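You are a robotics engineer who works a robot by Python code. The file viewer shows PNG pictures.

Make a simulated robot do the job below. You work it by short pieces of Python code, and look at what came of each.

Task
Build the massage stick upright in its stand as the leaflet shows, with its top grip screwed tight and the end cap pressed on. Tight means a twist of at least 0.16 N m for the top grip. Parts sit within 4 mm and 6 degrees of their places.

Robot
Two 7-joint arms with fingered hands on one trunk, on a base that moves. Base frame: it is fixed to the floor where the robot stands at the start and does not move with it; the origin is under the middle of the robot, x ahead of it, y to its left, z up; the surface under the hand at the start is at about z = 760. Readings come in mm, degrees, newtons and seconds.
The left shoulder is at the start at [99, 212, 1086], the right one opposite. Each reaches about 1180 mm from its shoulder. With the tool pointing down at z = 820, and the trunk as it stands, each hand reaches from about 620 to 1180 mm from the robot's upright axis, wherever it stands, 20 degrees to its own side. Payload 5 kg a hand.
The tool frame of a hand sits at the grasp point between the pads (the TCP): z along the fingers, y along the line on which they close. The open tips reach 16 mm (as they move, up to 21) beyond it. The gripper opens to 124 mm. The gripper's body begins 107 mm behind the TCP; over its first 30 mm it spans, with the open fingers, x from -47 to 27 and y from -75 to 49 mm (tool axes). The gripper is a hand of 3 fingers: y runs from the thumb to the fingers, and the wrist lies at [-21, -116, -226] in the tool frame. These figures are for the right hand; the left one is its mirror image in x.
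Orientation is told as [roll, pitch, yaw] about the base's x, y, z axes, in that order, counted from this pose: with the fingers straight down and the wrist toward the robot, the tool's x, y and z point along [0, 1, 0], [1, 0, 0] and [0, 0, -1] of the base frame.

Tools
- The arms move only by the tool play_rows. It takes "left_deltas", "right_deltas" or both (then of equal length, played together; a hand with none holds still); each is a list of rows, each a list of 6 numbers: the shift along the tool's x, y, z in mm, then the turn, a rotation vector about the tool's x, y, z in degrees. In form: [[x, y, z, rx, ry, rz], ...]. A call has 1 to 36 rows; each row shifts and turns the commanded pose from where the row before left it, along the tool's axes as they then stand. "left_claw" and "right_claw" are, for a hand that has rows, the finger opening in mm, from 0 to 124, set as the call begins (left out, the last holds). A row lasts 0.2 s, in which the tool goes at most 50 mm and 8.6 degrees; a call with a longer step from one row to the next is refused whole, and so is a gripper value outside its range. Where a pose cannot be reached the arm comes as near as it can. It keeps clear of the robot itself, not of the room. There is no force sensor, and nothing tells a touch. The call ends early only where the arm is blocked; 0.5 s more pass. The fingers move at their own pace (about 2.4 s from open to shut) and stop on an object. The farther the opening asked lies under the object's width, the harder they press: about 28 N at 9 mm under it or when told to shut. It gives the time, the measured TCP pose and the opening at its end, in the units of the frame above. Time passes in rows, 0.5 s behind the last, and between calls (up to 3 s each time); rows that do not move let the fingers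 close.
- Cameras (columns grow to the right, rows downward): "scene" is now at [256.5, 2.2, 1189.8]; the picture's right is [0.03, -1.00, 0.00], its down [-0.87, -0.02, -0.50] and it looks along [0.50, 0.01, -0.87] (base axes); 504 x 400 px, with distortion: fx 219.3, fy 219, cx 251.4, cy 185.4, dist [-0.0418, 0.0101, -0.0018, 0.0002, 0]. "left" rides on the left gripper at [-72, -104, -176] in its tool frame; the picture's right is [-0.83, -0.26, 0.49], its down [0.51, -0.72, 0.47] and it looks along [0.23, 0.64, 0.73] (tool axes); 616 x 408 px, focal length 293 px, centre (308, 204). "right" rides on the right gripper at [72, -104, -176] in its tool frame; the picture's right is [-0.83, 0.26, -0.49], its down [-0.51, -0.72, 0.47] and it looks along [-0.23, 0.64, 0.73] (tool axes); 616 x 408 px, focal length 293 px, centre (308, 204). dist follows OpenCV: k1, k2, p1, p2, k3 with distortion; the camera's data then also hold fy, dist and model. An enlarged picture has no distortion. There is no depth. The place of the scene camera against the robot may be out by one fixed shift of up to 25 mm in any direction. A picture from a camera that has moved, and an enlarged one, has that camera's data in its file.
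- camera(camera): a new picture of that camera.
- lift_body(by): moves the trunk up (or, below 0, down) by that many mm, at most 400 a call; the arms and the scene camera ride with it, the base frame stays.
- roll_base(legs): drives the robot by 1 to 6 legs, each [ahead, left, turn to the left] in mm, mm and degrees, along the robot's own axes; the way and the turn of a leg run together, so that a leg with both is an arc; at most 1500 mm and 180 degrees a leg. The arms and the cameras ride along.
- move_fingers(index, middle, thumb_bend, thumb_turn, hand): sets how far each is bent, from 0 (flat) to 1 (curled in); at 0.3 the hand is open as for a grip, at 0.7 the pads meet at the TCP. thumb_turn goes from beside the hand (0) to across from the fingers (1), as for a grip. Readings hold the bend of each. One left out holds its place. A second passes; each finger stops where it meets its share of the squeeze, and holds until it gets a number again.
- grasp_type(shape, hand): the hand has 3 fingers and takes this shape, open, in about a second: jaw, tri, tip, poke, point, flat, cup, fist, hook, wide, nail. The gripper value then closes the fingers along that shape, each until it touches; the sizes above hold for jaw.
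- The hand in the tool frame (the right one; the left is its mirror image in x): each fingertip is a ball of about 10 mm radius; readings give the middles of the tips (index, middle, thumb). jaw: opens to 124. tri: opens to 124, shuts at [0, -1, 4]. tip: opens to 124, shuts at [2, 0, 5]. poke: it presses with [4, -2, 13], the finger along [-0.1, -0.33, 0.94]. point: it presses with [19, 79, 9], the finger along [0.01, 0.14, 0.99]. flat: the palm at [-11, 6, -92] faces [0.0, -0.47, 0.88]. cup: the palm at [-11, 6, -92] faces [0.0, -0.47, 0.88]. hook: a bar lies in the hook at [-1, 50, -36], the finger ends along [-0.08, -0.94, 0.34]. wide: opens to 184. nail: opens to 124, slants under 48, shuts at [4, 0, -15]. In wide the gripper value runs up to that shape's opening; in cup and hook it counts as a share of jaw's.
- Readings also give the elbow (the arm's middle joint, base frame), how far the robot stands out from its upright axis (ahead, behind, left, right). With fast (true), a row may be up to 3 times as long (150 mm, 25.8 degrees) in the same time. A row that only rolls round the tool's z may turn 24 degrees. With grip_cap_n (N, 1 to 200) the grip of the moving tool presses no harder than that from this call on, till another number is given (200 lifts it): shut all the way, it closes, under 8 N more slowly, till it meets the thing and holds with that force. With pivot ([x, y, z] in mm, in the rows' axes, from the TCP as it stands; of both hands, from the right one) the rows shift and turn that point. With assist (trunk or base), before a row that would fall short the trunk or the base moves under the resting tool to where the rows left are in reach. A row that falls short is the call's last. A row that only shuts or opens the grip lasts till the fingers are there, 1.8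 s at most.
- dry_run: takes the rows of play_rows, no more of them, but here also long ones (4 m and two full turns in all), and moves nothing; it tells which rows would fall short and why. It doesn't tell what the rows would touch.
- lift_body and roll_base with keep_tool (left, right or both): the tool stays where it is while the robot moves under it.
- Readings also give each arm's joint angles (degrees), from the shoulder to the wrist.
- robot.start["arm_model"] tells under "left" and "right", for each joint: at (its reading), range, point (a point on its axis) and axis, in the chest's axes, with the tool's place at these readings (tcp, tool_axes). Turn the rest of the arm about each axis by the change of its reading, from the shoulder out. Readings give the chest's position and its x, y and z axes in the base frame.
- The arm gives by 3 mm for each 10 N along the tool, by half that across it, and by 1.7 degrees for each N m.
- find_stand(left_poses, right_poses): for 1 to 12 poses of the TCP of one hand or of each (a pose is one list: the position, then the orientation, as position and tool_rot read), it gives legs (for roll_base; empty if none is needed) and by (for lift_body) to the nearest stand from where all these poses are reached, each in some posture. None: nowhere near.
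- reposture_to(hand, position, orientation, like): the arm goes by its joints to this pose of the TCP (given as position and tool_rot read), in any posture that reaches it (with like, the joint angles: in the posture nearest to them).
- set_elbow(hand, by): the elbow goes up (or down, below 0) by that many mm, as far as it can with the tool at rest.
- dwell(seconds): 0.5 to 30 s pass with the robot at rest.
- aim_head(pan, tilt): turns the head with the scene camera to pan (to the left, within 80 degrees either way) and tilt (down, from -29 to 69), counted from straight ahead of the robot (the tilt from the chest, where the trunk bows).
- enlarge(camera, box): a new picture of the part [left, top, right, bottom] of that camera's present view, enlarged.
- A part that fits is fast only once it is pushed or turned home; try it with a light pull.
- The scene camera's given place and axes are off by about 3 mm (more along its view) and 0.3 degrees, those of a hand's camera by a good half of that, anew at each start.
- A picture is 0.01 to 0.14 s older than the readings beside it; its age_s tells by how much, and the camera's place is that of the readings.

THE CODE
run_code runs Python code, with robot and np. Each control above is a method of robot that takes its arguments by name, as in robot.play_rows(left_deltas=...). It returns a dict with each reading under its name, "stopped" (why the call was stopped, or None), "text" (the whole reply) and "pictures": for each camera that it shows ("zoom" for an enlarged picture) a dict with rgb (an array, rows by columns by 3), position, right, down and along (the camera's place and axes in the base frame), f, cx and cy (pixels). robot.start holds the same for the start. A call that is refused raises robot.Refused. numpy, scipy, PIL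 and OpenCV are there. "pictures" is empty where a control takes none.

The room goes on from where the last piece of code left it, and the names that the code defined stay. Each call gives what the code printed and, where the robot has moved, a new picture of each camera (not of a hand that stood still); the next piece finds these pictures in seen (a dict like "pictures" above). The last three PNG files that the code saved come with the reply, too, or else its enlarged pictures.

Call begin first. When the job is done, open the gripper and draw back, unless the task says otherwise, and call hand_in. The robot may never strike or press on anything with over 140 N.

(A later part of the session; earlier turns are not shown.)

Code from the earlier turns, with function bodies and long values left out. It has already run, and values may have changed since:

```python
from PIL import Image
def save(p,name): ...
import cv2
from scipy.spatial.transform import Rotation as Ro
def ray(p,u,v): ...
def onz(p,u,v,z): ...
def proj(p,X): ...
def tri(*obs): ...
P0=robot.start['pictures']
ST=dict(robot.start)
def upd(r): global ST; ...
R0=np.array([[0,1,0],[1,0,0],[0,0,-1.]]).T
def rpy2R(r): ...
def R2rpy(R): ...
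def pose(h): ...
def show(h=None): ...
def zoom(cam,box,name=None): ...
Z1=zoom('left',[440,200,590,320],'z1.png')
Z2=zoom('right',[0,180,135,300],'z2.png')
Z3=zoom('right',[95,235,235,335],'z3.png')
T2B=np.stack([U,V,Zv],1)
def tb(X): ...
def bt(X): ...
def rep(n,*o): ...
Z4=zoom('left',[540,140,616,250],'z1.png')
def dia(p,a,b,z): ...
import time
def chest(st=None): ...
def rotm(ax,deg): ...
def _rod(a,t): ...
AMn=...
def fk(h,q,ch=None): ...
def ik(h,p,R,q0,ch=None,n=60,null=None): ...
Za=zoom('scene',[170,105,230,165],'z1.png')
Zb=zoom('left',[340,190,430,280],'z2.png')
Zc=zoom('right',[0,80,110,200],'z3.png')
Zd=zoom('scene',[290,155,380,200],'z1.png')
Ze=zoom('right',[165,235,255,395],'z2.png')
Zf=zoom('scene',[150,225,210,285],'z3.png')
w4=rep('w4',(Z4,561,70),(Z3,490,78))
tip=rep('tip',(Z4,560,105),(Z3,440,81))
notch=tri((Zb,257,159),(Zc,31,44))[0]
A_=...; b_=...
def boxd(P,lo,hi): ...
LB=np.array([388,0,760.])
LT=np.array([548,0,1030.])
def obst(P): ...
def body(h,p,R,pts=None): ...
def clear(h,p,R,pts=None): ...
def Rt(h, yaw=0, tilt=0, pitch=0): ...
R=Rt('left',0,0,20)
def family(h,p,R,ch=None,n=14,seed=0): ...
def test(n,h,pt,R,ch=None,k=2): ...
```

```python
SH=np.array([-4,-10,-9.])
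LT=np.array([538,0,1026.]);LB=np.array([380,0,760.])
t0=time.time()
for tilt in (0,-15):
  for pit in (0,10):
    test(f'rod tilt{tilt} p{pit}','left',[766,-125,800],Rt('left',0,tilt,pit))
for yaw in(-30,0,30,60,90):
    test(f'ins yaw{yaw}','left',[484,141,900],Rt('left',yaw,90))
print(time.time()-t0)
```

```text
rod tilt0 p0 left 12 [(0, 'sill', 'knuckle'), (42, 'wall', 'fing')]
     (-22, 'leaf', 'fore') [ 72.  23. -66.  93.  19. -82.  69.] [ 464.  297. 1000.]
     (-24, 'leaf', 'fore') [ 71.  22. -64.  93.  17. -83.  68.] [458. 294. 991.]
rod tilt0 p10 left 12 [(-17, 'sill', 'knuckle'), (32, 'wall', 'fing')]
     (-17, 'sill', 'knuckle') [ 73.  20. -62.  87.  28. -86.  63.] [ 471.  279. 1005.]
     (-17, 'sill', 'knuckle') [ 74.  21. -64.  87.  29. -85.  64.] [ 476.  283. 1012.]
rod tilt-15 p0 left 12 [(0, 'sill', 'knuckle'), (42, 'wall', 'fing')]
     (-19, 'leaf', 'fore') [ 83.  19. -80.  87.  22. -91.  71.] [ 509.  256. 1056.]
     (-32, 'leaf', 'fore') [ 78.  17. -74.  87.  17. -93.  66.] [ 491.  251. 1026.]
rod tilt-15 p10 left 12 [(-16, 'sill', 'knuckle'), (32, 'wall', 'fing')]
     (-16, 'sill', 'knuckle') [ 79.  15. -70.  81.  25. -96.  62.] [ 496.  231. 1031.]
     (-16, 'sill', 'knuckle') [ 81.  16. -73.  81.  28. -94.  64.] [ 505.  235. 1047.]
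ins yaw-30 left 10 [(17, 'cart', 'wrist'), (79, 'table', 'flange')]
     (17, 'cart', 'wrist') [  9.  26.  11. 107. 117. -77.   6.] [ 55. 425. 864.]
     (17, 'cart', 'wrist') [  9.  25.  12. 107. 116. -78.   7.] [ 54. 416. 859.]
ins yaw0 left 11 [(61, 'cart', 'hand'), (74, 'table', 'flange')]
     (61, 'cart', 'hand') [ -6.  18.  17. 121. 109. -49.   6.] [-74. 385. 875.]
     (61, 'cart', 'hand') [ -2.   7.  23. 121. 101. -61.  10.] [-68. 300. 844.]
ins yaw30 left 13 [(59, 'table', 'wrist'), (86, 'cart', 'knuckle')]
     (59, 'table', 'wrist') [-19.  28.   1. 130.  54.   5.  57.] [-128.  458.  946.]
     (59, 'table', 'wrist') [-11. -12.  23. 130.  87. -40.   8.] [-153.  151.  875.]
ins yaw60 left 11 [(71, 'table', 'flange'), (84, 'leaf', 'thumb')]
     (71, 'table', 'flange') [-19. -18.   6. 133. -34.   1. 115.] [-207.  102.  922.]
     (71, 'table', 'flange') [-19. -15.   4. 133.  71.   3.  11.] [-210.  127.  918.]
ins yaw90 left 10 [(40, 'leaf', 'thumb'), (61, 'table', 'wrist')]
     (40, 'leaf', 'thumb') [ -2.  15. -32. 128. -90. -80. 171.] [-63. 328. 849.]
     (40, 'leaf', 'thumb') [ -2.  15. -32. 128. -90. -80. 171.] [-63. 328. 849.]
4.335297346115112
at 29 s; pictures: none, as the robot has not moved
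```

```python
def sweep(h,p,R,ch=None,q0=None,step=7,N=30):
    qs=[]
    seeds=[q0] if q0 is not None else [robot.start[h+'_joint angles'],[60,30,-40,90,40 if h=='left' else -130,-70 if h=='left' else 70,50 if h=='left' else -130]]
    for s in seeds:
        q,ep,er,pts=ik(h,p,R,s,ch)
        if ep<1 and er<.5: break
    else: return []
    out=[(q,pts)];rg=AMn[h]['rg']
    for sg in(1,-1):
        qq=q.copy();prev=None;seq=[]
        for i in range(N):
            pp,RR,pts,axs=fk(h,qq,ch)
            J=np.vstack([np.cross(axs,pp-pts).T/300,axs.T]);nv=np.linalg.svd(J)[2][-1]
            if prev is None: nv=nv*sg*np.sign(nv[2])
            elif nv@prev<0: nv=-nv
            prev=nv;q2=qq+nv*step
            if (q2<rg[:,0]+1).any() or (q2>rg[:,1]-1).any():break
            qq,ep,er,pts=ik(h,p,R,q2,ch,n=6)
            if ep>1 or er>.5:break
            seq.append((qq.copy(),pts))
        out=out+seq if sg>0 else seq[::-1]+out
    return out
def armclear(h,p,R,pts):
    B=[b for b in body(h,p,R,pts) if b[2] in('fore','upper')];o=obst(np.array([b[0] for b in B]));r=np.array([b[1] for b in B])
    return min((round(float((d-r).min())),k) for k,d in o.items())
def mkch(u,v,yaw,lvl=1):
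    c={0:([83,0,1098],36.2),1:([45,0,1292],23),2:([20,0,1378],16)}[lvl]
    Rz=rotm([0,0,1],yaw+8.7)
    return bt([u,v,0])+Rz@np.array(c[0],float),Rz@rotm([0,1,0],c[1])
def test(n,h,pt,R,ch=None):
    p=bt(pt);f=sweep(h,p,R,ch)
    if not f: print(n,h,'unreachable');return
    c=[armclear(h,p,R,pts) for q,pts in f];i=int(np.argmax([a[0] for a in c]))
    print(n,h,clear(h,p,R)[0],'| arm best',c[i],f[i][0].round(),'elz',[(int(pts[3][2]),a[0]) for (q,pts),a in list(zip(f,c))[::5]])
for cn,ch in {'now':None,'l1,0,0':mkch(0,0,0),'l1,30,60':mkch(30,60,0),'l2,30,0':mkch(30,0,0,2)}.items():
    print('==',cn)
    test('rod','left',[766,-125,800],Rt('left',0,0,0),ch)
    test('rod','right',[766,-125,800],Rt('right',0,0,0),ch)
    for n,pt in {'b1':[655,-87,790],'g2':[648,-334,790],'w4':[784,-351,780]}.items():
        for yaw,tilt in[(-52,35),(-90,0),(-30,35)]:
            test(f'{n} y{yaw} t{tilt}','left',pt,Rt('left',yaw,tilt),ch)
```

```text
126.    7. -144.   93.   52.  -46.  121.] elz [(1363, 47), (1266, 43), (1156, 25), (1049, -9), (954, -27), (885, -58), (861, -56)]
rod right (0, 'sill', 'knuckle') | arm best (37, 'leaf') [ 126.   13. -144.   94. -138.   36.  -70.] elz [(1359, 37), (1266, 25), (1160, -5), (1055, -47), (958, -58)]
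b1 y-52 t35 left (55, 'table', 'fing') | arm best (63, 'sill') [ 109.   36. -126.   91.  158.  -18.  -39.] elz [(1235, 63), (1189, 63), (1123, 63), (1043, 63), (959, 63), (886, 63), (847, 26), (855, -15)]
b1 y-90 t0 left (26, 'leaf', 'cam') | arm best (65, 'leaf') [ 124.   23. -143.   96.  162.  -11.  -77.] elz [(1345, 65), (1318, 64), (1265, 62), (1178, 57), (1083, 52), (988, 41), (905, 25), (855, -1), (854, -48)]
b1 y-30 t35 left (24, 'leaf', 'cam') | arm best (56, 'leaf') [ 113.   38. -133.  102.  -12.   -8.  147.] elz [(1260, 56), (1241, 56), (1219, 56), (1180, 56), (1109, 56), (1025, 56), (937, 56), (860, 48), (823, 25), (840, -20)]
g2 y-52 t35 left (51, 'leaf', 'cam') | arm best (49, 'leaf') [ 108.   10. -126.   76.  160.  -12.  -25.] elz [(1224, 49), (1192, 41), (1134, 21), (1049, -1), (964, -17), (903, -51), (883, -52)]
g2 y-90 t0 left (20, 'leaf', 'cam') | arm best (57, 'leaf') [ 120.   -3. -139.   77.  161.  -12.  -58.] elz [(1319, 57), (1291, 57), (1236, 52), (1145, 29), (1045, -32), (960, -53), (909, -55), (903, -53)]
g2 y-30 t35 left (18, 'leaf', 'cam') | arm best (8, 'leaf') [ 116.    6. -137.   88.  -10.  -15.  168.] elz [(1281, 8), (1244, 6), (1198, 3), (1128, -14), (1036, -31), (944, -41), (876, -58), (852, -58)]
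w4 y-52 t35 left (-48, 'sill', 'flange') | arm best (-36, 'sill') [  99.    0. -117.   40.  161.  -36.  -33.] elz [(1153, -36), (1115, -36), (1072, -36), (1031, -38), (1004, -49), (998, -54)]
w4 y-90 t0 left (-18, 'sill', 'hand') | arm best (9, 'wall') [ 108.   -7. -134.   43.  162.  -35.  -68.] elz [(1221, 9), (1183, 9), (1135, 9), (1082, -12), (1038, -46), (1013, -58)]
w4 y-30 t35 left (-10, 'sill', 'hand') | arm best (5, 'sill') [ 107.    4. -130.   61.  158.   -5.   -6.] elz [(1215, 5), (1200, 5), (1167, 5), (1097, 5), (1019, -6), (957, -39), (927, -58), (937, -58)]
== l1,0,0
rod left (0, 'sill', 'knuckle') | arm best (44, 'leaf') [ 127.   -5. -146.   88.   57.  -41.  120.] elz [(1369, 44), (1278, 40), (1166, 22), (1055, -16), (959, -33), (893, -58), (875, -58)]
rod right (0, 'sill', 'knuckle') | arm best (39, 'leaf') [ 125.   27. -142.  100. -142.   41.  -70.] elz [(1348, 39), (1254, 26), (1155, -3), (1058, -43), (962, -58)]
b1 y-52 t35 left (55, 'table', 'fing') | arm best (63, 'sill') [ 108.   25. -125.   86.  159.  -21.  -39.] elz [(1228, 63), (1177, 63), (1105, 63), (1020, 63), (938, 63), (876, 55), (856, 26), (880, -32)]
b1 y-90 t0 left (26, 'leaf', 'cam') | arm best (61, 'leaf') [ 123.   13. -140.   92.  162.  -15.  -76.] elz [(1335, 61), (1300, 60), (1238, 58), (1144, 53), (1043, 45), (950, 30), (883, 12), (860, -27)]
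b1 y-30 t35 left (24, 'leaf', 'cam') | arm best (56, 'leaf') [ 112.   27. -131.   98.   -7.   -5.  143.] elz [(1255, 56), (1243, 56), (1227, 56), (1191, 56), (1110, 56), (1015, 56), (925, 56), (855, 41), (829, 20), (856, -27)]
g2 y-52 t35 left (51, 'leaf', 'cam') | arm best (38, 'leaf') [ 107.   -1. -126.   70.  163.  -16.  -28.] elz [(1216, 38), (1178, 25), (1118, 3), (1035, -17), (958, -38), (910, -58), (903, -57)]
g2 y-90 t0 left (20, 'leaf', 'cam') | arm best (52, 'leaf') [ 118.  -12. -137.   71.  160.  -17.  -59.] elz [(1301, 52), (1265, 49), (1202, 39), (1111, 1), (1018, -58), (949, -58), (919, -58)]
g2 y-30 t35 left (18, 'leaf', 'cam') | arm best (1, 'leaf') [ 114.   -3. -136.   83.   -7.  -11.  166.] elz [(1270, 1), (1243, -1), (1205, -3), (1141, -19), (1046, -42), (951, -51), (884, -58), (864, -58)]
w4 y-52 t35 left (-48, 'sill', 'flange') | arm best (-36, 'sill') [  95.  -15. -118.   22.  161.  -45.  -36.] elz [(1128, -36), (1108, -36), (1089, -36), (1072, -36), (1063, -46)]
w4 y-90 t0 left (-18, 'sill', 'hand') | arm best (9, 'wall') [ 103.  -20. -131.   28.  158.  -43.  -69.] elz [(1180, 9), (1154, 9), (1123, 9), (1094, -11), (1073, -31)]
w4 y-30 t35 left (-10, 'sill', 'hand') | arm best (5, 'sill') [ 105.   -7. -129.   53.  158.  -10.   -7.] elz [(1194, 5), (1169, 5), (1124, 5), (1058, -19), (996, -40), (959, -55)]
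== l1,30,60
rod left (0, 'sill', 'knuckle') | arm best (46, 'leaf') [ 126.   -9. -142.   87.   59.  -45.  121.] elz [(1359, 46), (1263, 43), (1148, 27), (1036, -7), (944, -24), (888, -58), (881, -58)]
rod right (0, 'sill', 'knuckle') | arm best (39, 'leaf') [ 127.   34. -145.  106. -147.   41.  -70.] elz [(1352, 39), (1263, 27), (1172, 1), (1083, -35), (990, -58), (900, -58)]
b1 y-52 t35 left (55, 'table', 'fing') | arm best (63, 'sill') [ 109.   20. -126.   89.  158.  -15.  -34.] elz [(1233, 63), (1192, 52), (1123, 37), (1034, 62), (945, 63), (877, 55), (849, 28), (869, -5)]
b1 y-90 t0 left (26, 'leaf', 'cam') | arm best (66, 'leaf') [ 123.    7. -140.   93.  162.  -10.  -71.] elz [(1342, 66), (1317, 66), (1266, 64), (1170, 61), (1062, 55), (963, 45), (888, 26), (857, -4)]
b1 y-30 t35 left (24, 'leaf', 'cam') | arm best (56, 'leaf') [ 116.   18. -136.  100.  -22.  -12.  165.] elz [(1278, 56), (1250, 56), (1219, 56), (1175, 55), (1100, 56), (1006, 56), (916, 56), (848, 40), (825, 27)]
g2 y-52 t35 left (51, 'leaf', 'cam') | arm best (46, 'leaf') [ 107.   -7. -127.   68.  160.  -13.  -22.] elz [(1215, 46), (1182, 37), (1124, 18), (1040, 0), (962, -19), (914, -56)]
g2 y-90 t0 left (20, 'leaf', 'cam') | arm best (54, 'leaf') [ 118.  -19. -138.   68.  160.  -16.  -54.] elz [(1299, 54), (1266, 52), (1206, 46), (1117, 12), (1025, -47), (956, -58)]
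g2 y-30 t35 left (18, 'leaf', 'cam') | arm best (6, 'leaf') [ 115.  -11. -137.   81.   -2.  -14.  167.] elz [(1274, 6), (1239, 5), (1189, 2), (1109, -18), (1010, -28), (924, -44), (875, -58)]
w4 y-52 t35 left (-48, 'sill', 'flange') | arm best (-36, 'sill') [  94.  -21. -120.   19.  161.  -43.  -33.] elz [(1124, -36), (1109, -36), (1093, -36), (1081, -36)]
w4 y-90 t0 left unreachable
w4 y-30 t35 left (-10, 'sill', 'hand') | arm best (5, 'sill') [ 105.  -13. -133.   51.  158.   -8.   -1.] elz [(1199, 5), (1180, 5), (1142, 5), (1077, 5), (1012, -15), (969, -50)]
== l2,30,0
rod left (0, 'sill', 'knuckle') | arm best (45, 'leaf') [ 109.   -4. -143.   81.   49.  -44.  120.] elz [(1366, 45), (1276, 40), (1173, 19), (1075, -23), (997, -55), (953, -58), (957, -50)]
rod right (0, 'sill', 'knuckle') | arm best (43, 'leaf') [ 111.   22. -146.   94. -150.   39.  -60.] elz [(1381, 43), (1299, 34), (1209, 12), (1119, -23), (1031, -54)]
b1 y-52 t35 left (55, 'table', 'fing') | arm best (63, 'sill') [  92.   23. -122.   78.  159.  -22.  -45.] elz [(1244, 63), (1197, 63), (1132, 63), (1058, 63), (989, 63), (944, 53), (938, 12)]
b1 y-90 t0 left (26, 'leaf', 'cam') | arm best (63, 'leaf') [ 106.   13. -139.   85.  158.  -13.  -79.] elz [(1343, 63), (1311, 61), (1251, 57), (1164, 51), (1073, 37), (995, 17), (945, -5), (938, -44)]
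b1 y-30 t35 left (24, 'leaf', 'cam') | arm best (56, 'leaf') [  94.   26. -127.   90.  -18.   -4.  147.] elz [(1260, 56), (1251, 56), (1241, 56), (1224, 56), (1175, 56), (1092, 56), (1010, 54), (943, 44), (911, 24), (927, -10)]
g2 y-52 t35 left (51, 'leaf', 'cam') | arm best (34, 'leaf') [  90.   -2. -124.   61.  160.  -18.  -33.] elz [(1223, 34), (1185, 19), (1128, -9), (1062, -40), (1007, -49), (982, -58)]
g2 y-90 t0 left (20, 'leaf', 'cam') | arm best (53, 'leaf') [ 102.  -14. -140.   64.  163.  -16.  -65.] elz [(1314, 53), (1283, 50), (1230, 41), (1152, 14), (1074, -36), (1016, -58), (994, -58)]
g2 y-30 t35 left (18, 'leaf', 'cam') | arm best (0, 'leaf') [  97.   -4. -135.   74.  -15.  -11.  166.] elz [(1272, 0), (1247, -3), (1218, -6), (1172, -20), (1098, -52), (1018, -57), (961, -58), (945, -51)]
w4 y-52 t35 left unreachable
w4 y-90 t0 left unreachable
w4 y-30 t35 left (-10, 'sill', 'hand') | arm best (5, 'sill') [  87.  -10. -126.   40.  163.  -14.  -20.] elz [(1198, 5), (1174, 5), (1139, 3), (1097, -28), (1062, -58), (1046, -58)]
at 29 s; pictures: none, as the robot has not moved
```

```python
from scipy.spatial.transform import Slerp
CMD={h:pose(h) for h in('left','right')}
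def mkrows(p0,R0_,p1,R1,v=25,w=6,n=None,piv=None):
    rv=Ro.from_matrix(R0_.T@R1).as_rotvec();ang=np.degrees(np.linalg.norm(rv))
    d=np.linalg.norm(p1-p0)
    if n is None: n=max(1,int(np.ceil(max(d/v,ang/w))))
    rows=[];pp=p0;RR=R0_
    for i in range(1,n+1):
        s=i/n;Rn=R0_@Ro.from_rotvec(rv*s).as_matrix()
        if piv is None: pn=p0+(p1-p0)*s
        else: pn=(p0+R0_@piv)*(1-s)+(p1+R1@piv)*s-Rn@piv
        rows.append([float(x) for x in np.r_[RR.T@(pn-pp),np.degrees(Ro.from_matrix(RR.T@Rn).as_rotvec())]]);pp=pn;RR=Rn
    return rows
def play(h,rows,claw=None,**kw):
    for i in range(0,len(rows),36):
        a={h+'_deltas':rows[i:i+36]}
        if claw is not None and i==0:a[h+'_claw']=claw
        r=upd(robot.play_rows(**a,**kw))
        if r['stopped']: print('STOPPED',r['stopped']);break
    return r
def err(h,p,R):
    pm,Rm=pose(h);return pm-p,np.degrees(Ro.from_matrix(Rm@R.T).as_rotvec())
def move(h,p=None,R=None,v=25,w=6,claw=None,sync=False,quiet=False,piv=None,**kw):
    if sync: CMD[h]=pose(h)
    p0,R0_=CMD[h]
    p=p0 if p is None else np.array(p,float);R=R0_ if R is None else R
    r=play(h,mkrows(p0,R0_,p,R,v,w,piv=piv),claw,**kw)
    e=err(h,p,R)
    if r['stopped'] or np.linalg.norm(e[0])>8 or np.linalg.norm(e[1])>4:
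        CMD[h]=pose(h);print('!! short',r['stopped'],e,[l for l in r['text'].split('\n') if not l.startswith(('left_','right_','chest','head','robot x','stands','trunk','time'))]);raise RuntimeError('move fell short')
    CMD[h]=(p,R)
    if not quiet: print(h,'tab',tb(pose(h)[0]),'err',e[0],e[1],'w',ST[h+'_width'],'q',np.round(ST[h+'_joint angles']),'el',tb(ST[h+'_elbow']).round())
    return r
def dry(h,p,R):
    p0,R0_=CMD[h]
    r=robot.dry_run(**{h+'_deltas':mkrows(p0,R0_,np.array(p,float),R,50,8.5)[:36]});print(r['text'])
def grip(h,claw,n=6,**kw):
    r=play(h,[[0]*6]*n,claw,**kw);print(h,'width',r[h+'_width'],r[h+'_bend'],r[h+'_fingertips']);return r
def cam(c): 
    return robot.camera(camera=c)['pictures'][c]
def scn(p):
    q=dict(p);q['position']=np.array(p['position'])+SH;return q
p=bt([620,60,1200]);R=Rt('left',-90)
dry('left',p,R)
move('left',p,R,claw=40)
r=upd(robot.aim_head(pan=25,tilt=15))
```

```text
every row is in reach
left fingertips at the last pose, as now bent (base frame): [[600.0, 126.0, 1196.0], [623.0, 131.0, 1196.0], [600.0, 178.0, 1197.0]]
left tab [ 620.5   59.1 1198.8] err [ 0.6 -0.8 -1.2] [ 0.2  0.3 -0.1] w 37.9 q [ 86.  45. -35. 113.  99. -95. -19.] el [ 460.  471. 1145.]
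at 34 s; pictures: scene, left
```

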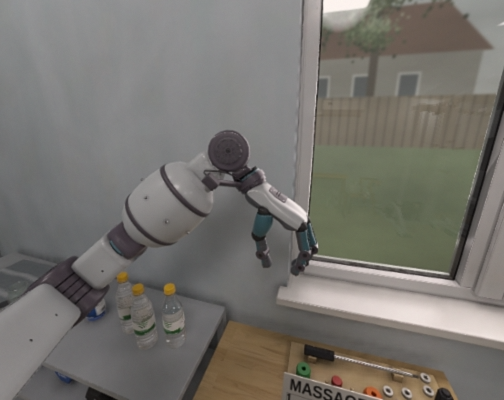

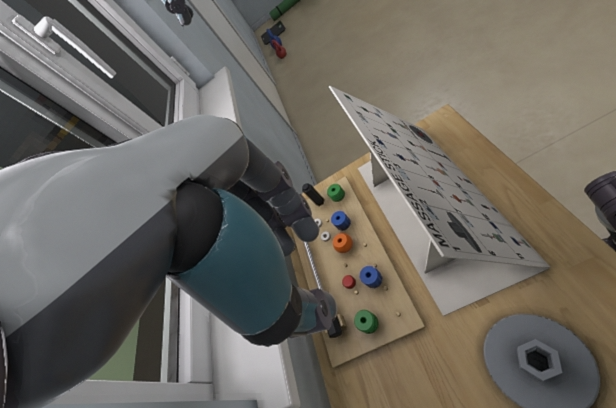

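```python
def overlay(p,name,segs=(),pts=(),scale=2,texts=()):
    im=cv2.resize(np.asarray(p['rgb']).astype('uint8'),None,fx=scale,fy=scale,interpolation=cv2.INTER_CUBIC).copy()
    f=lambda X:tuple(np.clip((proj(p,X)+.5)*scale-.5,-9999,9999).round().astype(int).tolist())
    for a,b,c in segs: cv2.line(im,f(a),f(b),c,1,cv2.LINE_AA)
    for X,c in pts: cv2.drawMarker(im,f(X),c,cv2.MARKER_CROSS,12,1)
    for X,t in texts: cv2.putText(im,t,f(X),0,.4,(255,255,0),1)
    Image.fromarray(im).save(name)
p,R=pose('left');z=scn(zoom('scene',[185,120,335,285]))
segs=[(p+R@[0,y,-260],p+R@[0,y,20],(255,255,0) if y==0 else (0,160,255)) for y in range(-150,101,25)]+[(p+R@[0,-150,zz],p+R@[0,100,zz],(255,255,0) if zz==0 else (0,160,255)) for zz in range(-250,21,25)]
overlay(z,'z1.png',segs,[(p+R@np.array(t),(255,0,0)) for t in ST['left_fingertips']]+[(p+R@[21,-116,-226],(255,0,0)),(p+R@[-72,-104,-176],(0,255,0))])
_,_,pts,_=fk('left',ST['left_joint angles'])
z=scn(zoom('scene',[0,110,280,340]))
e=(pts[3]-pts[5]);L=np.linalg.norm(e);e/=L
segs=[]
for s in range(0,450,50):
    c=pts[5]+e*s;n=np.cross(e,c-z['position']);n/=np.linalg.norm(n);segs.append((c-n*75,c+n*75,(0,160,255)))
    segs.append((c-n*50,c+n*50,(255,255,0)))
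overlay(z,'z2.png',segs,[(x,(255,0,0)) for x in pts[3:]])
Zs=zoom('left',[470,290,616,408],'z3.png')
```

```text
at 34 s; pictures: z1.png, z2.png, z3.png
```

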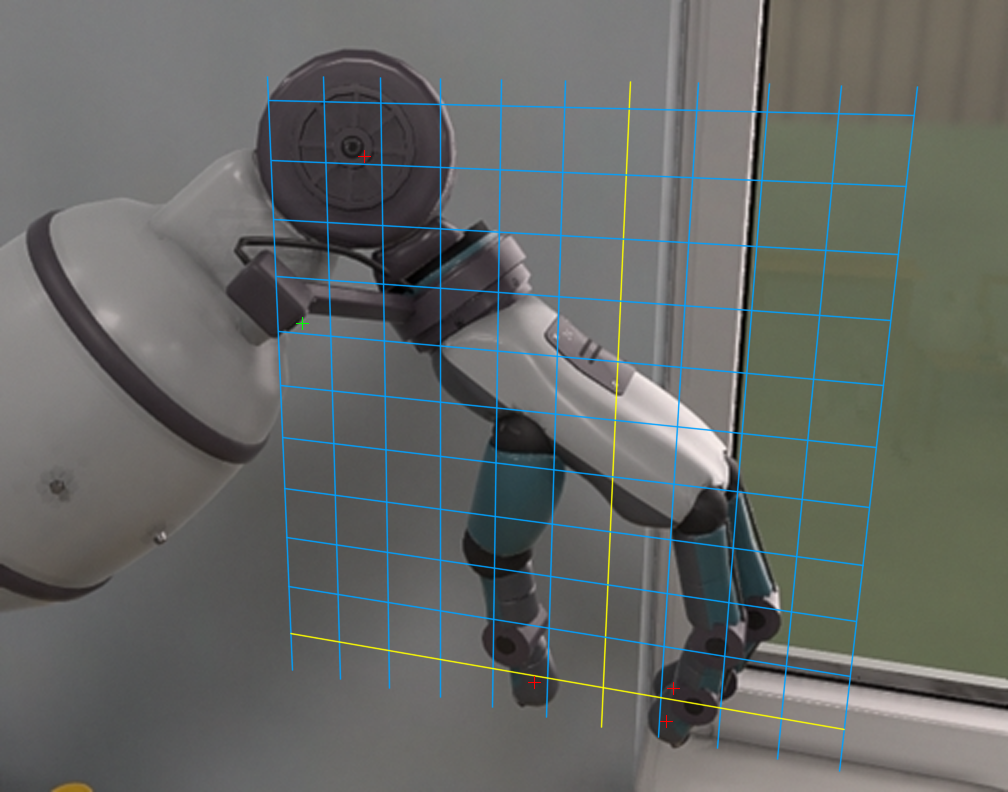

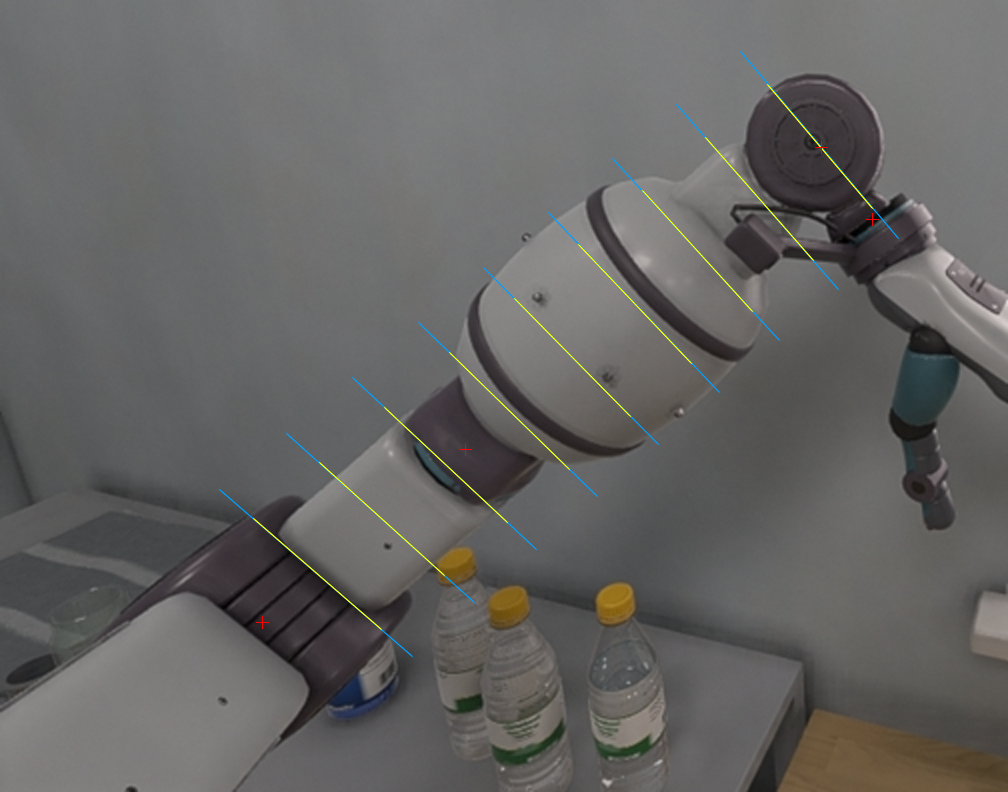

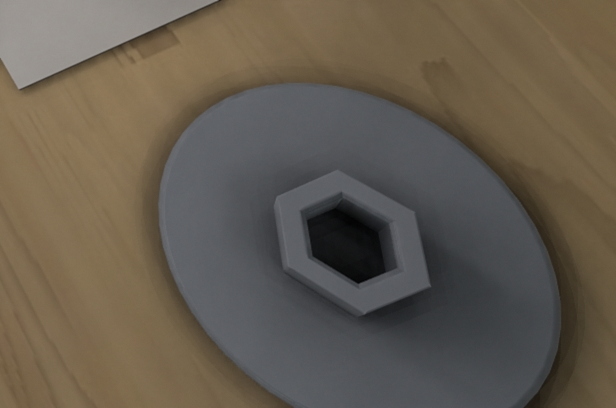

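```python
P2=dict(seen)
rep('leaf TR',(P2['left'],329,86),(Ze,327,372))
rep('leaf TR',(P2['left'],329,86),(Ze,327,372),(scn(Zd),450,154))
rep('leaf TL',(P2['left'],443,257),(scn(P2['scene']),284,372))
rep('stand',(Zs,351,241),(scn(Zf),211,175))
def body(h,p,R,pts=None):
    s=1 if h=='right' else -1
    L=[([80*s,-118,-185],26,'cam'),([40*s,-90,-185],15,'cam'),([-1*s,-116,-226],44,'wrist'),([-41*s,-116,-226],44,'wrist'),([-21*s,-64,-190],36,'flange'),([-12*s,-45,-152],33,'hand'),([-10*s,-15,-130],31,'hand'),([8*s,28,-98],22,'knuckle'),([-16*s,28,-98],22,'knuckle'),([0,-42,-90],22,'thumb'),([0,-47,-55],17,'thumb'),([8*s,56,-45],14,'fing'),([-16*s,56,-45],14,'fing')]
    out=[(p+R@np.array(a,float),r,n) for a,r,n in L]
    if pts is not None:
        e=pts[4]-pts[5];e/=np.linalg.norm(e)
        for d,r in[(50,45),(100,58),(140,74),(170,77),(200,74),(290,46)]: out.append((pts[5]+e*d,r,'fore'))
        for t in (.4,.7,1): out.append((pts[4]*(1-t)+pts[3]*t,62,'fore'))
        for t in np.linspace(0,1,6): out.append((pts[1]*(1-t)+pts[3]*t,62,'upper'))
    return out
for cn,ch in {'now':None}.items():
    for pit in(0,-5,-10,-15):
      for tilt in (0,15):
        test(f'rod p{pit} t{tilt}','left',[766,-140,802],Rt('left',0,tilt,pit),ch)
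    for pit in(15,25,35):
        test(f'rod p{pit}','right',[766,-140,802],Rt('right',180,0,pit),ch)
```

```text
leaf TR [ 579.9 -303.2 1027.2] tab [ 527.4 -387.5 1027.2] [0.9, 0.9]
leaf TR [ 579.7 -304.2 1025.5] tab [ 527.  -388.4 1025.5] [1.6, 0.7, 1.0]
leaf TL [ 517.1  111.2 1024.1] tab [ 528.    31.7 1024.1] [0.5, 0.5]
stand [456.9 213.4 813.9] tab [483.9 141.8 813.9] [1.0, 1.0]
rod p0 t0 left (0, 'sill', 'knuckle') | arm best (64, 'leaf') [ 126.    6. -144.   92.   54.  -46.  121.] elz [(1365, 64), (1269, 48), (1159, 17), (1051, -18), (956, -37), (888, -53), (864, -74)]
rod p0 t15 left (0, 'sill', 'knuckle') | arm best (60, 'leaf') [ 126.   11. -146.   95.   35.  -36.  142.] elz [(1361, 60), (1272, 42), (1167, 17), (1061, -5), (962, -19), (885, -41), (851, -72)]
rod p-5 t0 left (9, 'sill', 'knuckle') | arm best (44, 'leaf') [ 126.    5. -144.   94.   46.  -50.  128.] elz [(1361, 44), (1264, 32), (1153, 1), (1045, -32), (948, -43), (879, -62), (855, -77)]
rod p-5 t15 left (9, 'sill', 'knuckle') | arm best (40, 'leaf') [ 123.   13. -143.   97.   29.  -44.  144.] elz [(1341, 40), (1246, 20), (1139, -4), (1034, -21), (938, -30), (867, -56), (843, -76)]
rod p-10 t0 left (17, 'sill', 'knuckle') | arm best (25, 'leaf') [ 125.    5. -145.   95.   40.  -55.  134.] elz [(1355, 25), (1258, 16), (1146, -15), (1038, -43), (941, -49), (871, -70), (847, -77)]
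rod p-10 t15 left (17, 'sill', 'knuckle') | arm best (23, 'leaf') [ 123.   12. -143.   99.   24.  -50.  149.] elz [(1336, 23), (1239, 4), (1131, -20), (1026, -29), (931, -38), (860, -64), (837, -77)]
rod p-15 t0 left (16, 'leaf', 'wrist') | arm best (7, 'leaf') [ 124.    4. -145.   97.   34.  -60.  138.] elz [(1346, 7), (1249, -1), (1138, -31), (1030, -49), (934, -55), (864, -74), (840, -74)]
rod p-15 t15 left (19, 'leaf', 'wrist') | arm best (6, 'leaf') [ 122.   11. -144.   99.   20.  -56.  153.] elz [(1328, 6), (1230, -13), (1123, -33), (1018, -35), (924, -45), (854, -72), (831, -75)]
rod p15 right (8, 'wall', 'wrist') | arm best (45, 'wall') [ 98.  13. -94.  60. -85.  93.  38.] elz [(1310, 41), (1251, 42), (1176, 44), (1099, -8)]
rod p25 right (23, 'sill', 'thumb') | arm best (83, 'leaf') [ 109.   16. -113.   71.  -77.   74.   44.] elz [(1347, 80), (1283, 81), (1199, 66), (1109, 5), (1028, -45)]
rod p35 right (32, 'sill', 'thumb') | arm best (106, 'leaf') [ 126.    6. -145.   81.  -57.   44.   44.] elz [(1364, 106), (1292, 83), (1197, 45), (1099, -2), (1009, -43), (942, -46)]
at 34 s; pictures: none, as the robot has not moved
```

```python
LT=np.array([529,0,1027.]);LB=np.array([372,0,760.])
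def obst(P):
    P=np.atleast_2d(P)@T2B
    e=(LT-LB);L=np.linalg.norm(e);e=e/L;n=np.array([e[2],0,-e[0]])
    Q=np.stack([(P-LB)@e,P[:,1],(P-LB)@n],1)
    return dict(leaf=boxd(Q,[0,-391,-5],[L,35,5]),sill=boxd(P,[816,-900,899],[1000,98,930]),wall=872-P[:,0],
      table=boxd(P,[285,-430,600],[838,290,760]),cart=boxd(P,[480,295,0],[880,900,795]),bottles=boxd(P,[640,400,0],[820,700,1060]))
def camof(h,p,R):
    s=1 if h=='right' else -1
    P=P0[h];pt,Rt_=np.array(robot.start[h+'_position']),rpy2R(robot.start[h+'_tool_rot'])
    M=R@Rt_.T
    return dict(position=p+R@[72*s,-104,-176],right=M@P['right'],down=M@P['down'],along=M@P['along'],f=293.,cx=308.,cy=204.)
def pathcheck(h,p1,R1,q=None,n=10,frm=None):
    p0,R0_=frm or CMD[h];q=np.array(q if q is not None else ST[h+'_joint angles']);rv=Ro.from_matrix(R0_.T@R1).as_rotvec();worst=(999,)
    for s in np.linspace(0,1,n+1)[1:]:
        p=p0+(p1-p0)*s;R=R0_@Ro.from_rotvec(rv*s).as_matrix()
        q,ep,er,pts=ik(h,p,R,q);c=clear(h,p,R,pts)[0]
        if ep>1 or er>.5: print('  ik fail at',s,ep,er)
        if c<worst[:3]: worst=c+(round(s,2),)
    print('path',worst,'q',q.round(),'el',tb(pts[3]).round());return q
for yaw,pit,tilt in[(90,-25,0),(70,-25,0),(60,-30,0),(60,-20,-20)]:
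    p=bt([730,-500,1010]);R=Rt('right',yaw,tilt,pit);c=camof('right',p,R)
    print(tb(c['position']),[proj(c,bt(x)) for x in([766,-140,800],[818,-140,915],[528,-100,1025],[620,-120,1010])])
    pathcheck('right',p,R)
```

```text
[ 658.  -668.6 1125.6] [array([271.7, 228.8]), array([323. , 201.6]), array([224.1,  61.3]), array([263.2, 101.2])]
  ik fail at 0.4 11.735035042821362 7.312636188788094
  ik fail at 0.5 29.555062441901605 16.68888712910714
  ik fail at 0.6000000000000001 59.19195968387795 23.47854379589588
  ik fail at 0.7000000000000001 78.18027086701025 30.17671879874786
  ik fail at 0.8 28.085921290390022 9.89955961348355
  ik fail at 0.9 19.205711867935815 6.5448703556541385
  ik fail at 1.0 11.517859122511297 3.24221687612465
path (57, 'wall', 'wrist', np.float64(1.0)) q [ 120.   36. -146.   36. -163.  -98. -120.] el [ 383. -539. 1301.]
[ 604.7 -633.8 1125.6] [array([217.3, 200.6]), array([268.8, 165.8]), array([123.8,   6.3]), array([185.9,  58.6])]
  ik fail at 0.5 14.78265300940965 8.134462887610388
  ik fail at 0.6000000000000001 34.43502914310146 18.19144040646022
  ik fail at 0.7000000000000001 50.403624329905675 20.270962620912005
  ik fail at 0.8 64.1704590391065 25.49584783436797
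  ik fail at 0.9 18.464295357612116 6.385397395943635
  ik fail at 1.0 8.526339148481332 2.99908246172092
path (102, 'wall', 'fing', np.float64(1.0)) q [ 130.   47. -146.   61. -163.  -70. -114.] el [ 305. -603. 1353.]
[ 578.6 -618.2 1110.4] [array([175.4, 204.9]), array([229.4, 164.4]), array([ 47.8, -10.4]), array([129.9,  51.5])]
  ik fail at 0.5 9.56811767277747 3.705418381485976
  ik fail at 0.6000000000000001 10.533193406240292 11.367010982411758
  ik fail at 0.7000000000000001 37.084734080377345 15.178688107779868
  ik fail at 0.8 49.143930263649615 19.917010346451114
  ik fail at 0.9 8.442673129599132 2.727470532964334
path (101, 'wall', 'fing', np.float64(1.0)) q [ 133.   54. -144.   71. -163.  -57. -112.] el [ 257. -633. 1358.]
[ 554.  -580.7 1107.4] [array([175.9, 128.2]), array([244.8, 107.3]), array([ 104.9, -177.6]), array([180.5, -56.7])]
  ik fail at 0.5 2.107266950569468 0.8387430459105704
  ik fail at 0.6000000000000001 13.347998705206706 5.184388040876311
  ik fail at 0.7000000000000001 23.739146550622433 9.043309001371549
  ik fail at 0.8 32.52969763524844 12.315123008463289
  ik fail at 0.9 23.599666949380428 7.2981728205114775
  ik fail at 1.0 15.3195499379309 4.963465784273174
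path (115, 'wall', 'fing', np.float64(1.0)) q [ 138.   58. -146.   84. -163.  -37. -132.] el [ 219. -650. 1373.]
at 34 s; pictures: none, as the robot has not moved
```

```python
def flip(q):
    q=np.array(q,float).copy();q[4]+=180 if q[4]<0 else -180;q[5]*=-1;q[6]+=180 if q[6]<0 else -180;return q
def allpost(h,p,R,ch=None,pr=True,every=3):
    res=[]
    rs=np.random.RandomState(1)
    seeds=[np.array(ST[h+'_joint angles']),flip(ST[h+'_joint angles'])]+[np.array([90,30,-70,90,0,0,0])+rs.randn(7)*[25,15,35,15,90,50,90] for i in range(10)]
    for s in seeds:
        s=np.clip(s,AMn[h]['rg'][:,0]+2,AMn[h]['rg'][:,1]-2)
        q,ep,er,pts=ik(h,p,R,s,ch)
        if ep>1 or er>.5: continue
        if any(np.abs(q-qq).max()<12 for f in res for qq,_ in f): continue
        res.append(sweep(h,p,R,ch,q0=q))
    if pr:
        for f in res:
            print('family')
            for q,pts in f[::every]: print('  ',q.round(),'el',tb(pts[3]).round(),armclear(h,p,R,pts))
    return res
p=bt([720,-500,1100]);R=Rt('right',75,0,-10);c=camof('right',p,R)
print(tb(c['position']),[proj(c,bt(x)) for x in([766,-140,800],[818,-140,915],[528,-100,1025],[620,-120,1010])])
f=allpost('right',p,R)
```

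```text
[ 616.  -609.8 1255.3] [array([246.3, 190.8]), array([292.1, 165.3]), array([162.5,  26.6]), array([216.1,  72.2])]
family
   [ 136.   52. -129.   68.  160.  -70.  -89.] el [ 268. -621. 1388.] (175, 'wall')
   [ 128.   55. -114.   68.  149.  -73.  -84.] el [ 261. -632. 1350.] (176, 'wall')
   [119.  57. -98.  68. 140. -76. -79.] el [ 258. -638. 1312.] (176, 'wall')
   [110.  57. -83.  68. 132. -80. -75.] el [ 259. -638. 1274.] (176, 'wall')
   [101.  55. -67.  68. 123. -84. -71.] el [ 263. -633. 1236.] (175, 'wall')
   [ 93.  52. -51.  68. 114. -90. -68.] el [ 272. -621. 1196.] (174, 'wall')
   [ 86.  48. -36.  68. 105. -96. -66.] el [ 286. -601. 1156.] (172, 'wall')
   [  81.   41.  -21.   68.   94. -104.  -65.] el [ 306. -571. 1118.] (170, 'wall')
   [  79.   34.   -8.   68.   83. -112.  -65.] el [ 332. -532. 1088.] (165, 'leaf')
family
   [ 143.   48. -143.   68.   -9.   69.   84.] el [ 279. -602. 1427.] (173, 'wall')
   [ 136.   52. -129.   68.  -20.   70.   91.] el [ 268. -621. 1389.] (175, 'wall')
   [ 128.   55. -114.   68.  -30.   73.   96.] el [ 261. -632. 1350.] (176, 'wall')
   [119.  57. -99.  68. -40.  76. 101.] el [ 258. -638. 1312.] (176, 'wall')
   [110.  57. -83.  68. -48.  80. 105.] el [ 259. -638. 1274.] (176, 'wall')
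   [101.  55. -67.  68. -57.  84. 109.] el [ 263. -633. 1236.] (175, 'wall')
   [ 93.  52. -51.  68. -66.  90. 112.] el [ 272. -622. 1196.] (174, 'wall')
   [ 86.  48. -36.  68. -75.  96. 114.] el [ 286. -602. 1156.] (173, 'wall')
   [ 81.  41. -22.  68. -86. 104. 115.] el [ 306. -572. 1119.] (170, 'wall')
   [ 79.  34.  -8.  68. -97. 112. 115.] el [ 332. -532. 1088.] (166, 'leaf')
at 34 s; pictures: none, as the robot has not moved
```

```python
def jcheck(h,q1,q0=None,n=12):
    q0=np.array(q0 if q0 is not None else ST[h+'_joint angles']);worst=(999,);tr=[]
    for s in np.linspace(0,1,n+1):
        p,R,pts,_=fk(h,q0+(np.array(q1)-q0)*s);c=clear(h,p,R,pts)[0];tr.append(tb(p).round())
        if c<worst[:3]:worst=c+(round(s,2),)
    print('jpath',worst,np.array(tr)[::2].tolist());return worst
def repost(h,p,R,like):
    r=upd(robot.reposture_to(hand=h,position=[float(x) for x in p],orientation=[float(x) for x in R2rpy(R)],like=[float(x) for x in like]))
    CMD[h]=(np.array(p,float),R);e=err(h,p,R)
    print(h,'repost',r['stopped'],'err',e[0],e[1],'q',np.round(ST[h+'_joint angles']),'el',tb(ST[h+'_elbow']).round())
    if r['stopped']: CMD[h]=pose(h);raise RuntimeError(r['stopped'])
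p=bt([670,-500,1200]);R=Rt('right',75,0,-10)
q,ep,er,_=ik('right',p,R,[105,58,-70,75,-57,84,109]);print(q,ep,er)
w=jcheck('right',q)
if w[0]>40:
    repost('right',p,R,q)
    move('right',bt([730,-500,1100]))
r=upd(robot.aim_head(pan=5,tilt=40))
```

```text
[108.6  60.8 -68.2  76.  -53.2  87.6 115.9] 0.0170763089554922 0.0002726590266174706
jpath (156, 'wall', 'thumb', np.float64(0.67)) [[589.0, -366.0, 1280.0], [625.0, -351.0, 1273.0], [668.0, -366.0, 1269.0], [701.0, -408.0, 1252.0], [708.0, -455.0, 1224.0], [691.0, -488.0, 1200.0], [670.0, -500.0, 1200.0]]
right repost None err [0.2 0.1 1.7] [-0.2  0.   0.1] q [108.  61. -67.  76. -54.  88. 116.] el [ 226. -654. 1272.]
right tab [ 731.1 -499.1 1099.9] err [ 1.   1.  -0.1] [-0.2  0.1  0.1] w 123.8 q [102.  54. -68.  66. -57.  85. 108.] el [ 275. -628. 1239.]
at 43 s; pictures: scene, right
```

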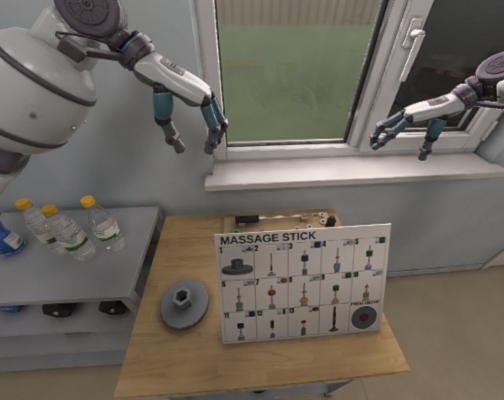

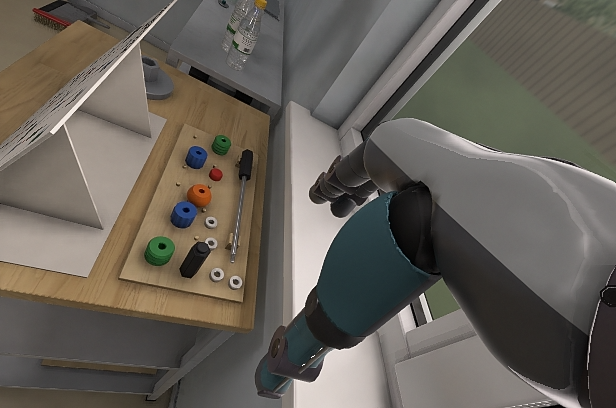

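```python
P3=dict(seen)
Y1=zoom('right',[135,195,260,300],'z1.png')
Y2=zoom('right',[175,125,275,215],'z2.png')
Y3=zoom('left',[290,170,410,360],'z3.png')
print('fin',tb(onz(P3['right'],103,229,762)),tb(onz(P3['right'],151,137,762)),tb(onz(P3['right'],87,277,762)))
```

```text
fin [ 557.1 -305.4  762. ] [555.2 -52.4 762. ] [ 567.9 -388.6  762. ]
at 43 s; pictures: z1.png, z2.png, z3.png
```

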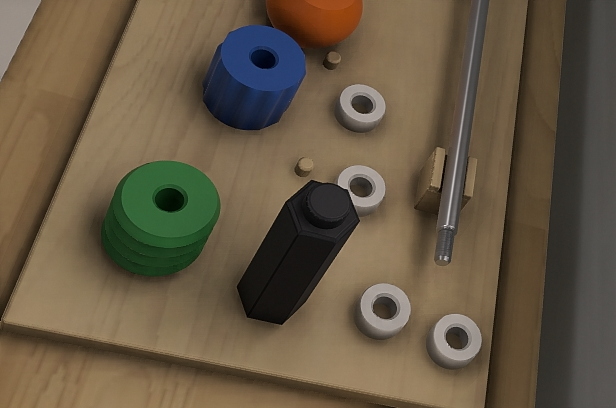

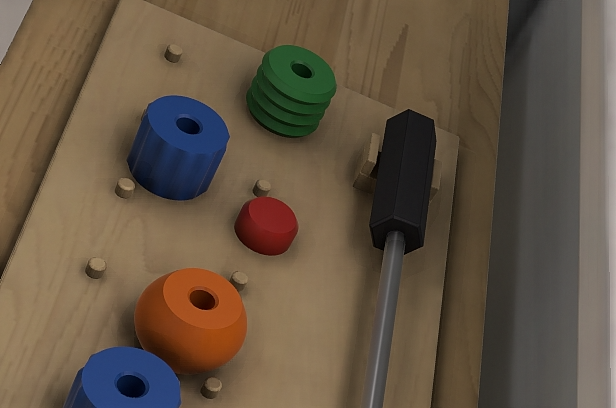

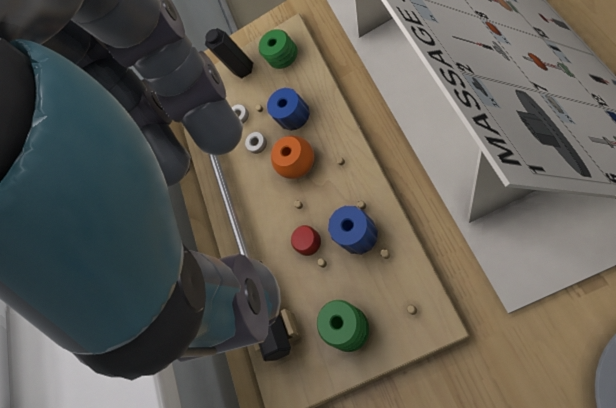

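```python
PT={}
PT['g1']=rep('green1',(Z1,196,318),(Z2,21,159),(Y2,301,70),(Y3,336,322))
PT['b1']=rep('blue1',(Z1,399,307),(Z2,134,287),(Y2,188,124),(Y3,347,225))
PT['cap']=rep('red',(Z1,338,218),(Z2,239,225),(Y2,269,214))
PT['or']=rep('orange',(Z1,533,142),(Z2,384,302),(Y2,203,297),(Y3,286,152))
PT['b2']=rep('blue2',(Z3,207,212),(Y1,263,56),(Y3,284,104))
PT['g2']=rep('green2',(Z3,371,300),(Y1,170,197),(Y3,274,46))
PT['w1']=rep('w1',(Z1,536,58),(Z2,498,285),(Y1,362,103),(Y3,254,141))
PT['w2']=rep('w2',(Z4,562,215),(Z3,333,132),(Y1,361,185))
PT['w3']=rep('w3',(Z3,457,132),(Y1,385,306),(scn(Zd),92,178))
PT['w4']=rep('w4',(Z4,561,70),(Z3,490,78),(Y1,456,337))
PT['grip']=rep('grip',(Z3,461,179),(Y1,328,201),(scn(Zd),141,153),(Y3,212,35))
rep('tip',(Z4,560,105),(Z3,440,81),(Y1,443,260))
rep('junction',(Z1,241,133),(Z2,289,126),(Y2,395,237))
rep('top edge ends',(Y2,409,110),(Z2,109,50))
rep('tray corner',(Y2,459,136),(Z2,74,5),(Z1,11,236))
rep('tray corner',(Y1,2,322),(Ze,266,265),(Y3,301,14))
for n,(pp,u,v) in {'a':(Y2,174,50),'b':(Y2,125,185),'c':(Y2,262,186),'d':(Y2,96,265),'e':(Y2,239,277),'f':(Y2,212,385),'g':(Y1,304,165)}.items(): print('peg',tb(onz(pp,u,v,777)))
```

```text
green1 [694.6  95.8 801.5] tab [701.1 -10.4 801.5] [0.6, 0.8, 1.9, 2.2]
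blue1 [661.5  13.4 802.4] tab [655.9 -86.8 802.4] [0.9, 0.6, 1.4, 1.8]
red [713.8   3.  783.7] tab [ 706.1 -105.   783.7] [1.6, 1.0, 2.0]
orange [704.8 -85.5 803.2] tab [ 683.8 -191.1  803.2] [1.4, 0.6, 1.3, 2.1]
blue2 [ 695.7 -144.1  801.6] tab [ 665.9 -247.7  801.6] [0.6, 1.0, 1.0]
green2 [ 691.2 -230.   799.3] tab [ 648.4 -331.9  799.3] [1.4, 1.5, 1.8]
w1 [ 747.5 -127.2  779.6] tab [ 719.7 -238.8  779.6] [0.9, 0.9, 1.5, 1.8]
w2 [ 762.1 -173.5  780.8] tab [ 727.1 -286.8  780.8] [1.3, 1.3, 1.3]
w3 [ 792.4 -228.   779.2] tab [ 748.8 -345.2  779.2] [0.3, 0.8, 1.0]
w4 [ 828.6 -229.8  779.8] tab [ 784.3 -352.5  779.8] [1.4, 1.0, 1.4]
grip [ 745.2 -237.7  853.8] tab [ 700.6 -347.6  853.8] [1.2, 1.2, 0.9, 1.7]
tip [ 806.7 -206.2  796.7] tab [ 766.2 -325.8  796.7] [0.4, 0.7, 0.3]
junction [772.6  16.5 796.3] tab [ 766.2 -100.6  796.3] [2.6, 1.9, 1.5]
top edge ends [756.2 105.2 807.4] tab [763.4 -10.4 807.4] [4.7, 4.7]
tray corner [789.3 156.9 768. ] tab [803.9  35.7 768. ] [1.0, 0.5, 1.1]
tray corner [ 657.3 -286.2  765.8] tab [ 606.5 -382.4  765.8] [0.1, 0.1, 0.0]
peg [638.2  -7.1 777. ]
peg [ 638.4 -115.9  777. ]
peg [698.5 -81.5 777. ]
peg [ 638.5 -170.3  777. ]
peg [ 698.8 -147.5  777. ]
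peg [ 699.3 -215.4  777. ]
peg [ 698.9 -283.   777. ]
at 43 s; pictures: none, as the robot has not moved
```

```python
Rg=Rt('left',0,0,-8)
p=bt([725,-140,1120])
pathcheck('left',p,Rg)
dry('left',p,Rg)
move('left',p,Rg)
r=upd(robot.set_elbow(hand='left',by=200));show('left');print(err('left',*CMD['left']))
q=np.array(ST['left_joint angles'])
q=pathcheck('left',bt([735,-140,840]),Rg)
q=pathcheck('left',bt([766,-140,801]),Rg,q=q,frm=(bt([735,-140,840]),Rg))
```

```text
path (84, 'wall', 'fing', np.float64(1.0)) q [  90.   21.  -58.  110.   28. -109.   68.] el [ 537.  273. 1125.]
every row is in reach
left fingertips at the last pose, as now bent (base frame): [[768.0, -33.0, 1118.0], [764.0, -9.0, 1118.0], [708.0, -34.0, 1111.0]]
left tab [ 724.6 -140.8 1118.4] err [-0.2 -0.9 -1.6] [-0.   0.2  0.1] w 37.9 q [  89.   20.  -57.  110.   27. -110.   68.] el [ 535.  270. 1117.]
left [737.1, -29.6, 1118.8] [0.0, -7.7, 8.7] w 37.9 q [116.7, 27.8, -89.5, 110.4, 49.3, -91.7, 90.3] el [500.3, 403.5, 1317.6]
t 48.4 stopped None base [-1.7, 0.8, -0.0] chest [41.4, 1.3, 1294.3] [0.922, 0.0, -0.3873]
(array([-0.7, -0.9, -1.2]), array([-0. ,  0.3,  0. ]))
path (5, 'leaf', 'fore', np.float64(1.0)) q [  99.   25. -102.  102.   27.  -79.  100.] el [ 546.  304. 1171.]
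path (2, 'leaf', 'fore', np.float64(0.4)) q [  97.   23. -103.   95.   26.  -73.   99.] el [ 543.  293. 1154.]
at 48 s; pictures: scene, left
```

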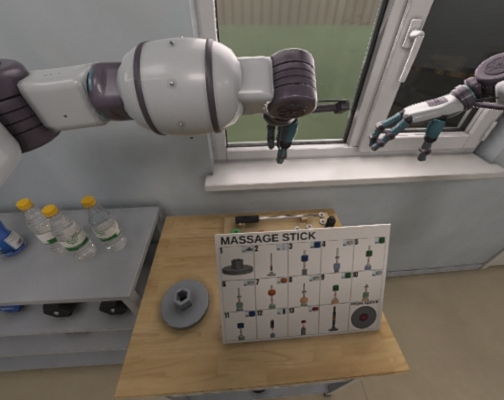

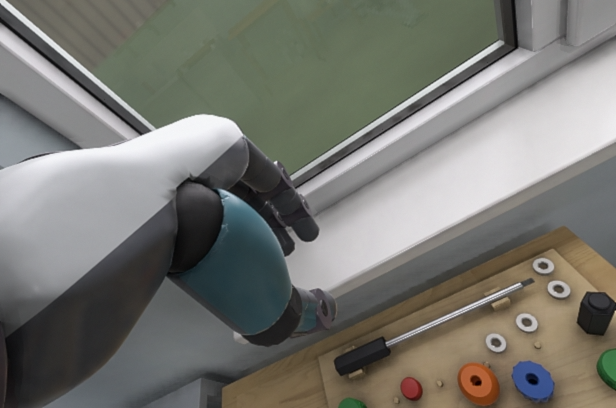

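```python
L4=dict(seen)['left']
Lz=zoom('left',[325,250,570,400],'z1.png')
r=upd(robot.set_elbow(hand='left',by=200));show('left');print(err('left',*CMD['left']))
q=pathcheck('left',bt([735,-140,840]),Rg)
q=pathcheck('left',bt([766,-140,801]),Rg,q=q,frm=(bt([735,-140,840]),Rg))
```

```text
left [737.7, -28.7, 1119.2] [-0.1, -7.8, 8.7] w 37.4 q [146.5, 19.8, -123.5, 110.5, 65.5, -66.3, 106.6] el [456.4, 344.9, 1522.5]
t 50.4 stopped None base [-1.6, 0.8, -0.0] chest [42.7, 0.2, 1290.6] [0.9198, 0.0001, -0.3923]
(array([-0.1,  0. , -0.8]), array([-0.1,  0.2, -0. ]))
path (16, 'leaf', 'wrist', np.float64(1.0)) q [ 123.   13. -134.  102.   40.  -63.  124.] el [ 568.  211. 1342.]
path (14, 'sill', 'knuckle', np.float64(1.0)) q [ 120.   12. -135.   95.   39.  -60.  123.] el [ 571.  202. 1311.]
at 50 s; pictures: scene, z1.png
```

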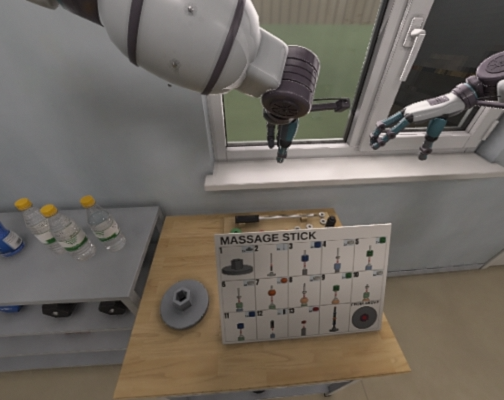

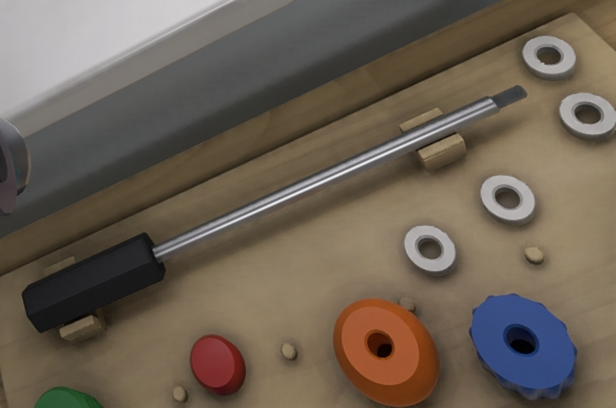

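```python
Ra=Rt('left',0,0,-2)
wp=[(bt([730,-140,1000]),Ra),(bt([730,-140,855]),Ra),(bt([766,-140,825]),Rg),(bt([766,-140,800]),Rg)]
def plan(h,wp):
    q=None;frm=CMD[h]
    for p,R in wp: q=pathcheck(h,p,R,q=q,frm=frm);frm=(p,R)
plan('left',wp)
move('left',*wp[0],claw=34)
move('left',*wp[1],v=20)
pr=cam('right');save(pr,'z1.png')
```

```text
path (74, 'wall', 'fing', np.float64(1.0)) q [ 137.   18. -127.  107.   62.  -62.  109.] el [ 538.  254. 1452.]
path (18, 'sill', 'fing', np.float64(0.8)) q [ 125.   14. -132.  101.   49.  -60.  117.] el [ 566.  223. 1356.]
path (3, 'sill', 'fing', np.float64(0.7)) q [ 121.   13. -133.   97.   40.  -60.  121.] el [ 570.  210. 1325.]
path (10, 'sill', 'fing', np.float64(0.1)) q [ 119.   12. -134.   95.   39.  -60.  122.] el [ 572.  204. 1307.]
left tab [ 730.2 -139.7  998.9] err [ 0.1  0.4 -1.1] [-0.1  0.1 -0. ] w 34.1 q [ 136.   18. -127.  106.   61.  -62.  108.] el [ 541.  254. 1453.]
left tab [ 730.8 -141.7  854.6] err [ 1.  -1.5 -0.4] [-0.   0.1 -0. ] w 34.1 q [ 120.   18. -125.  101.   46.  -64.  112.] el [ 566.  248. 1320.]
at 54 s; pictures: scene, left, z1.png
```

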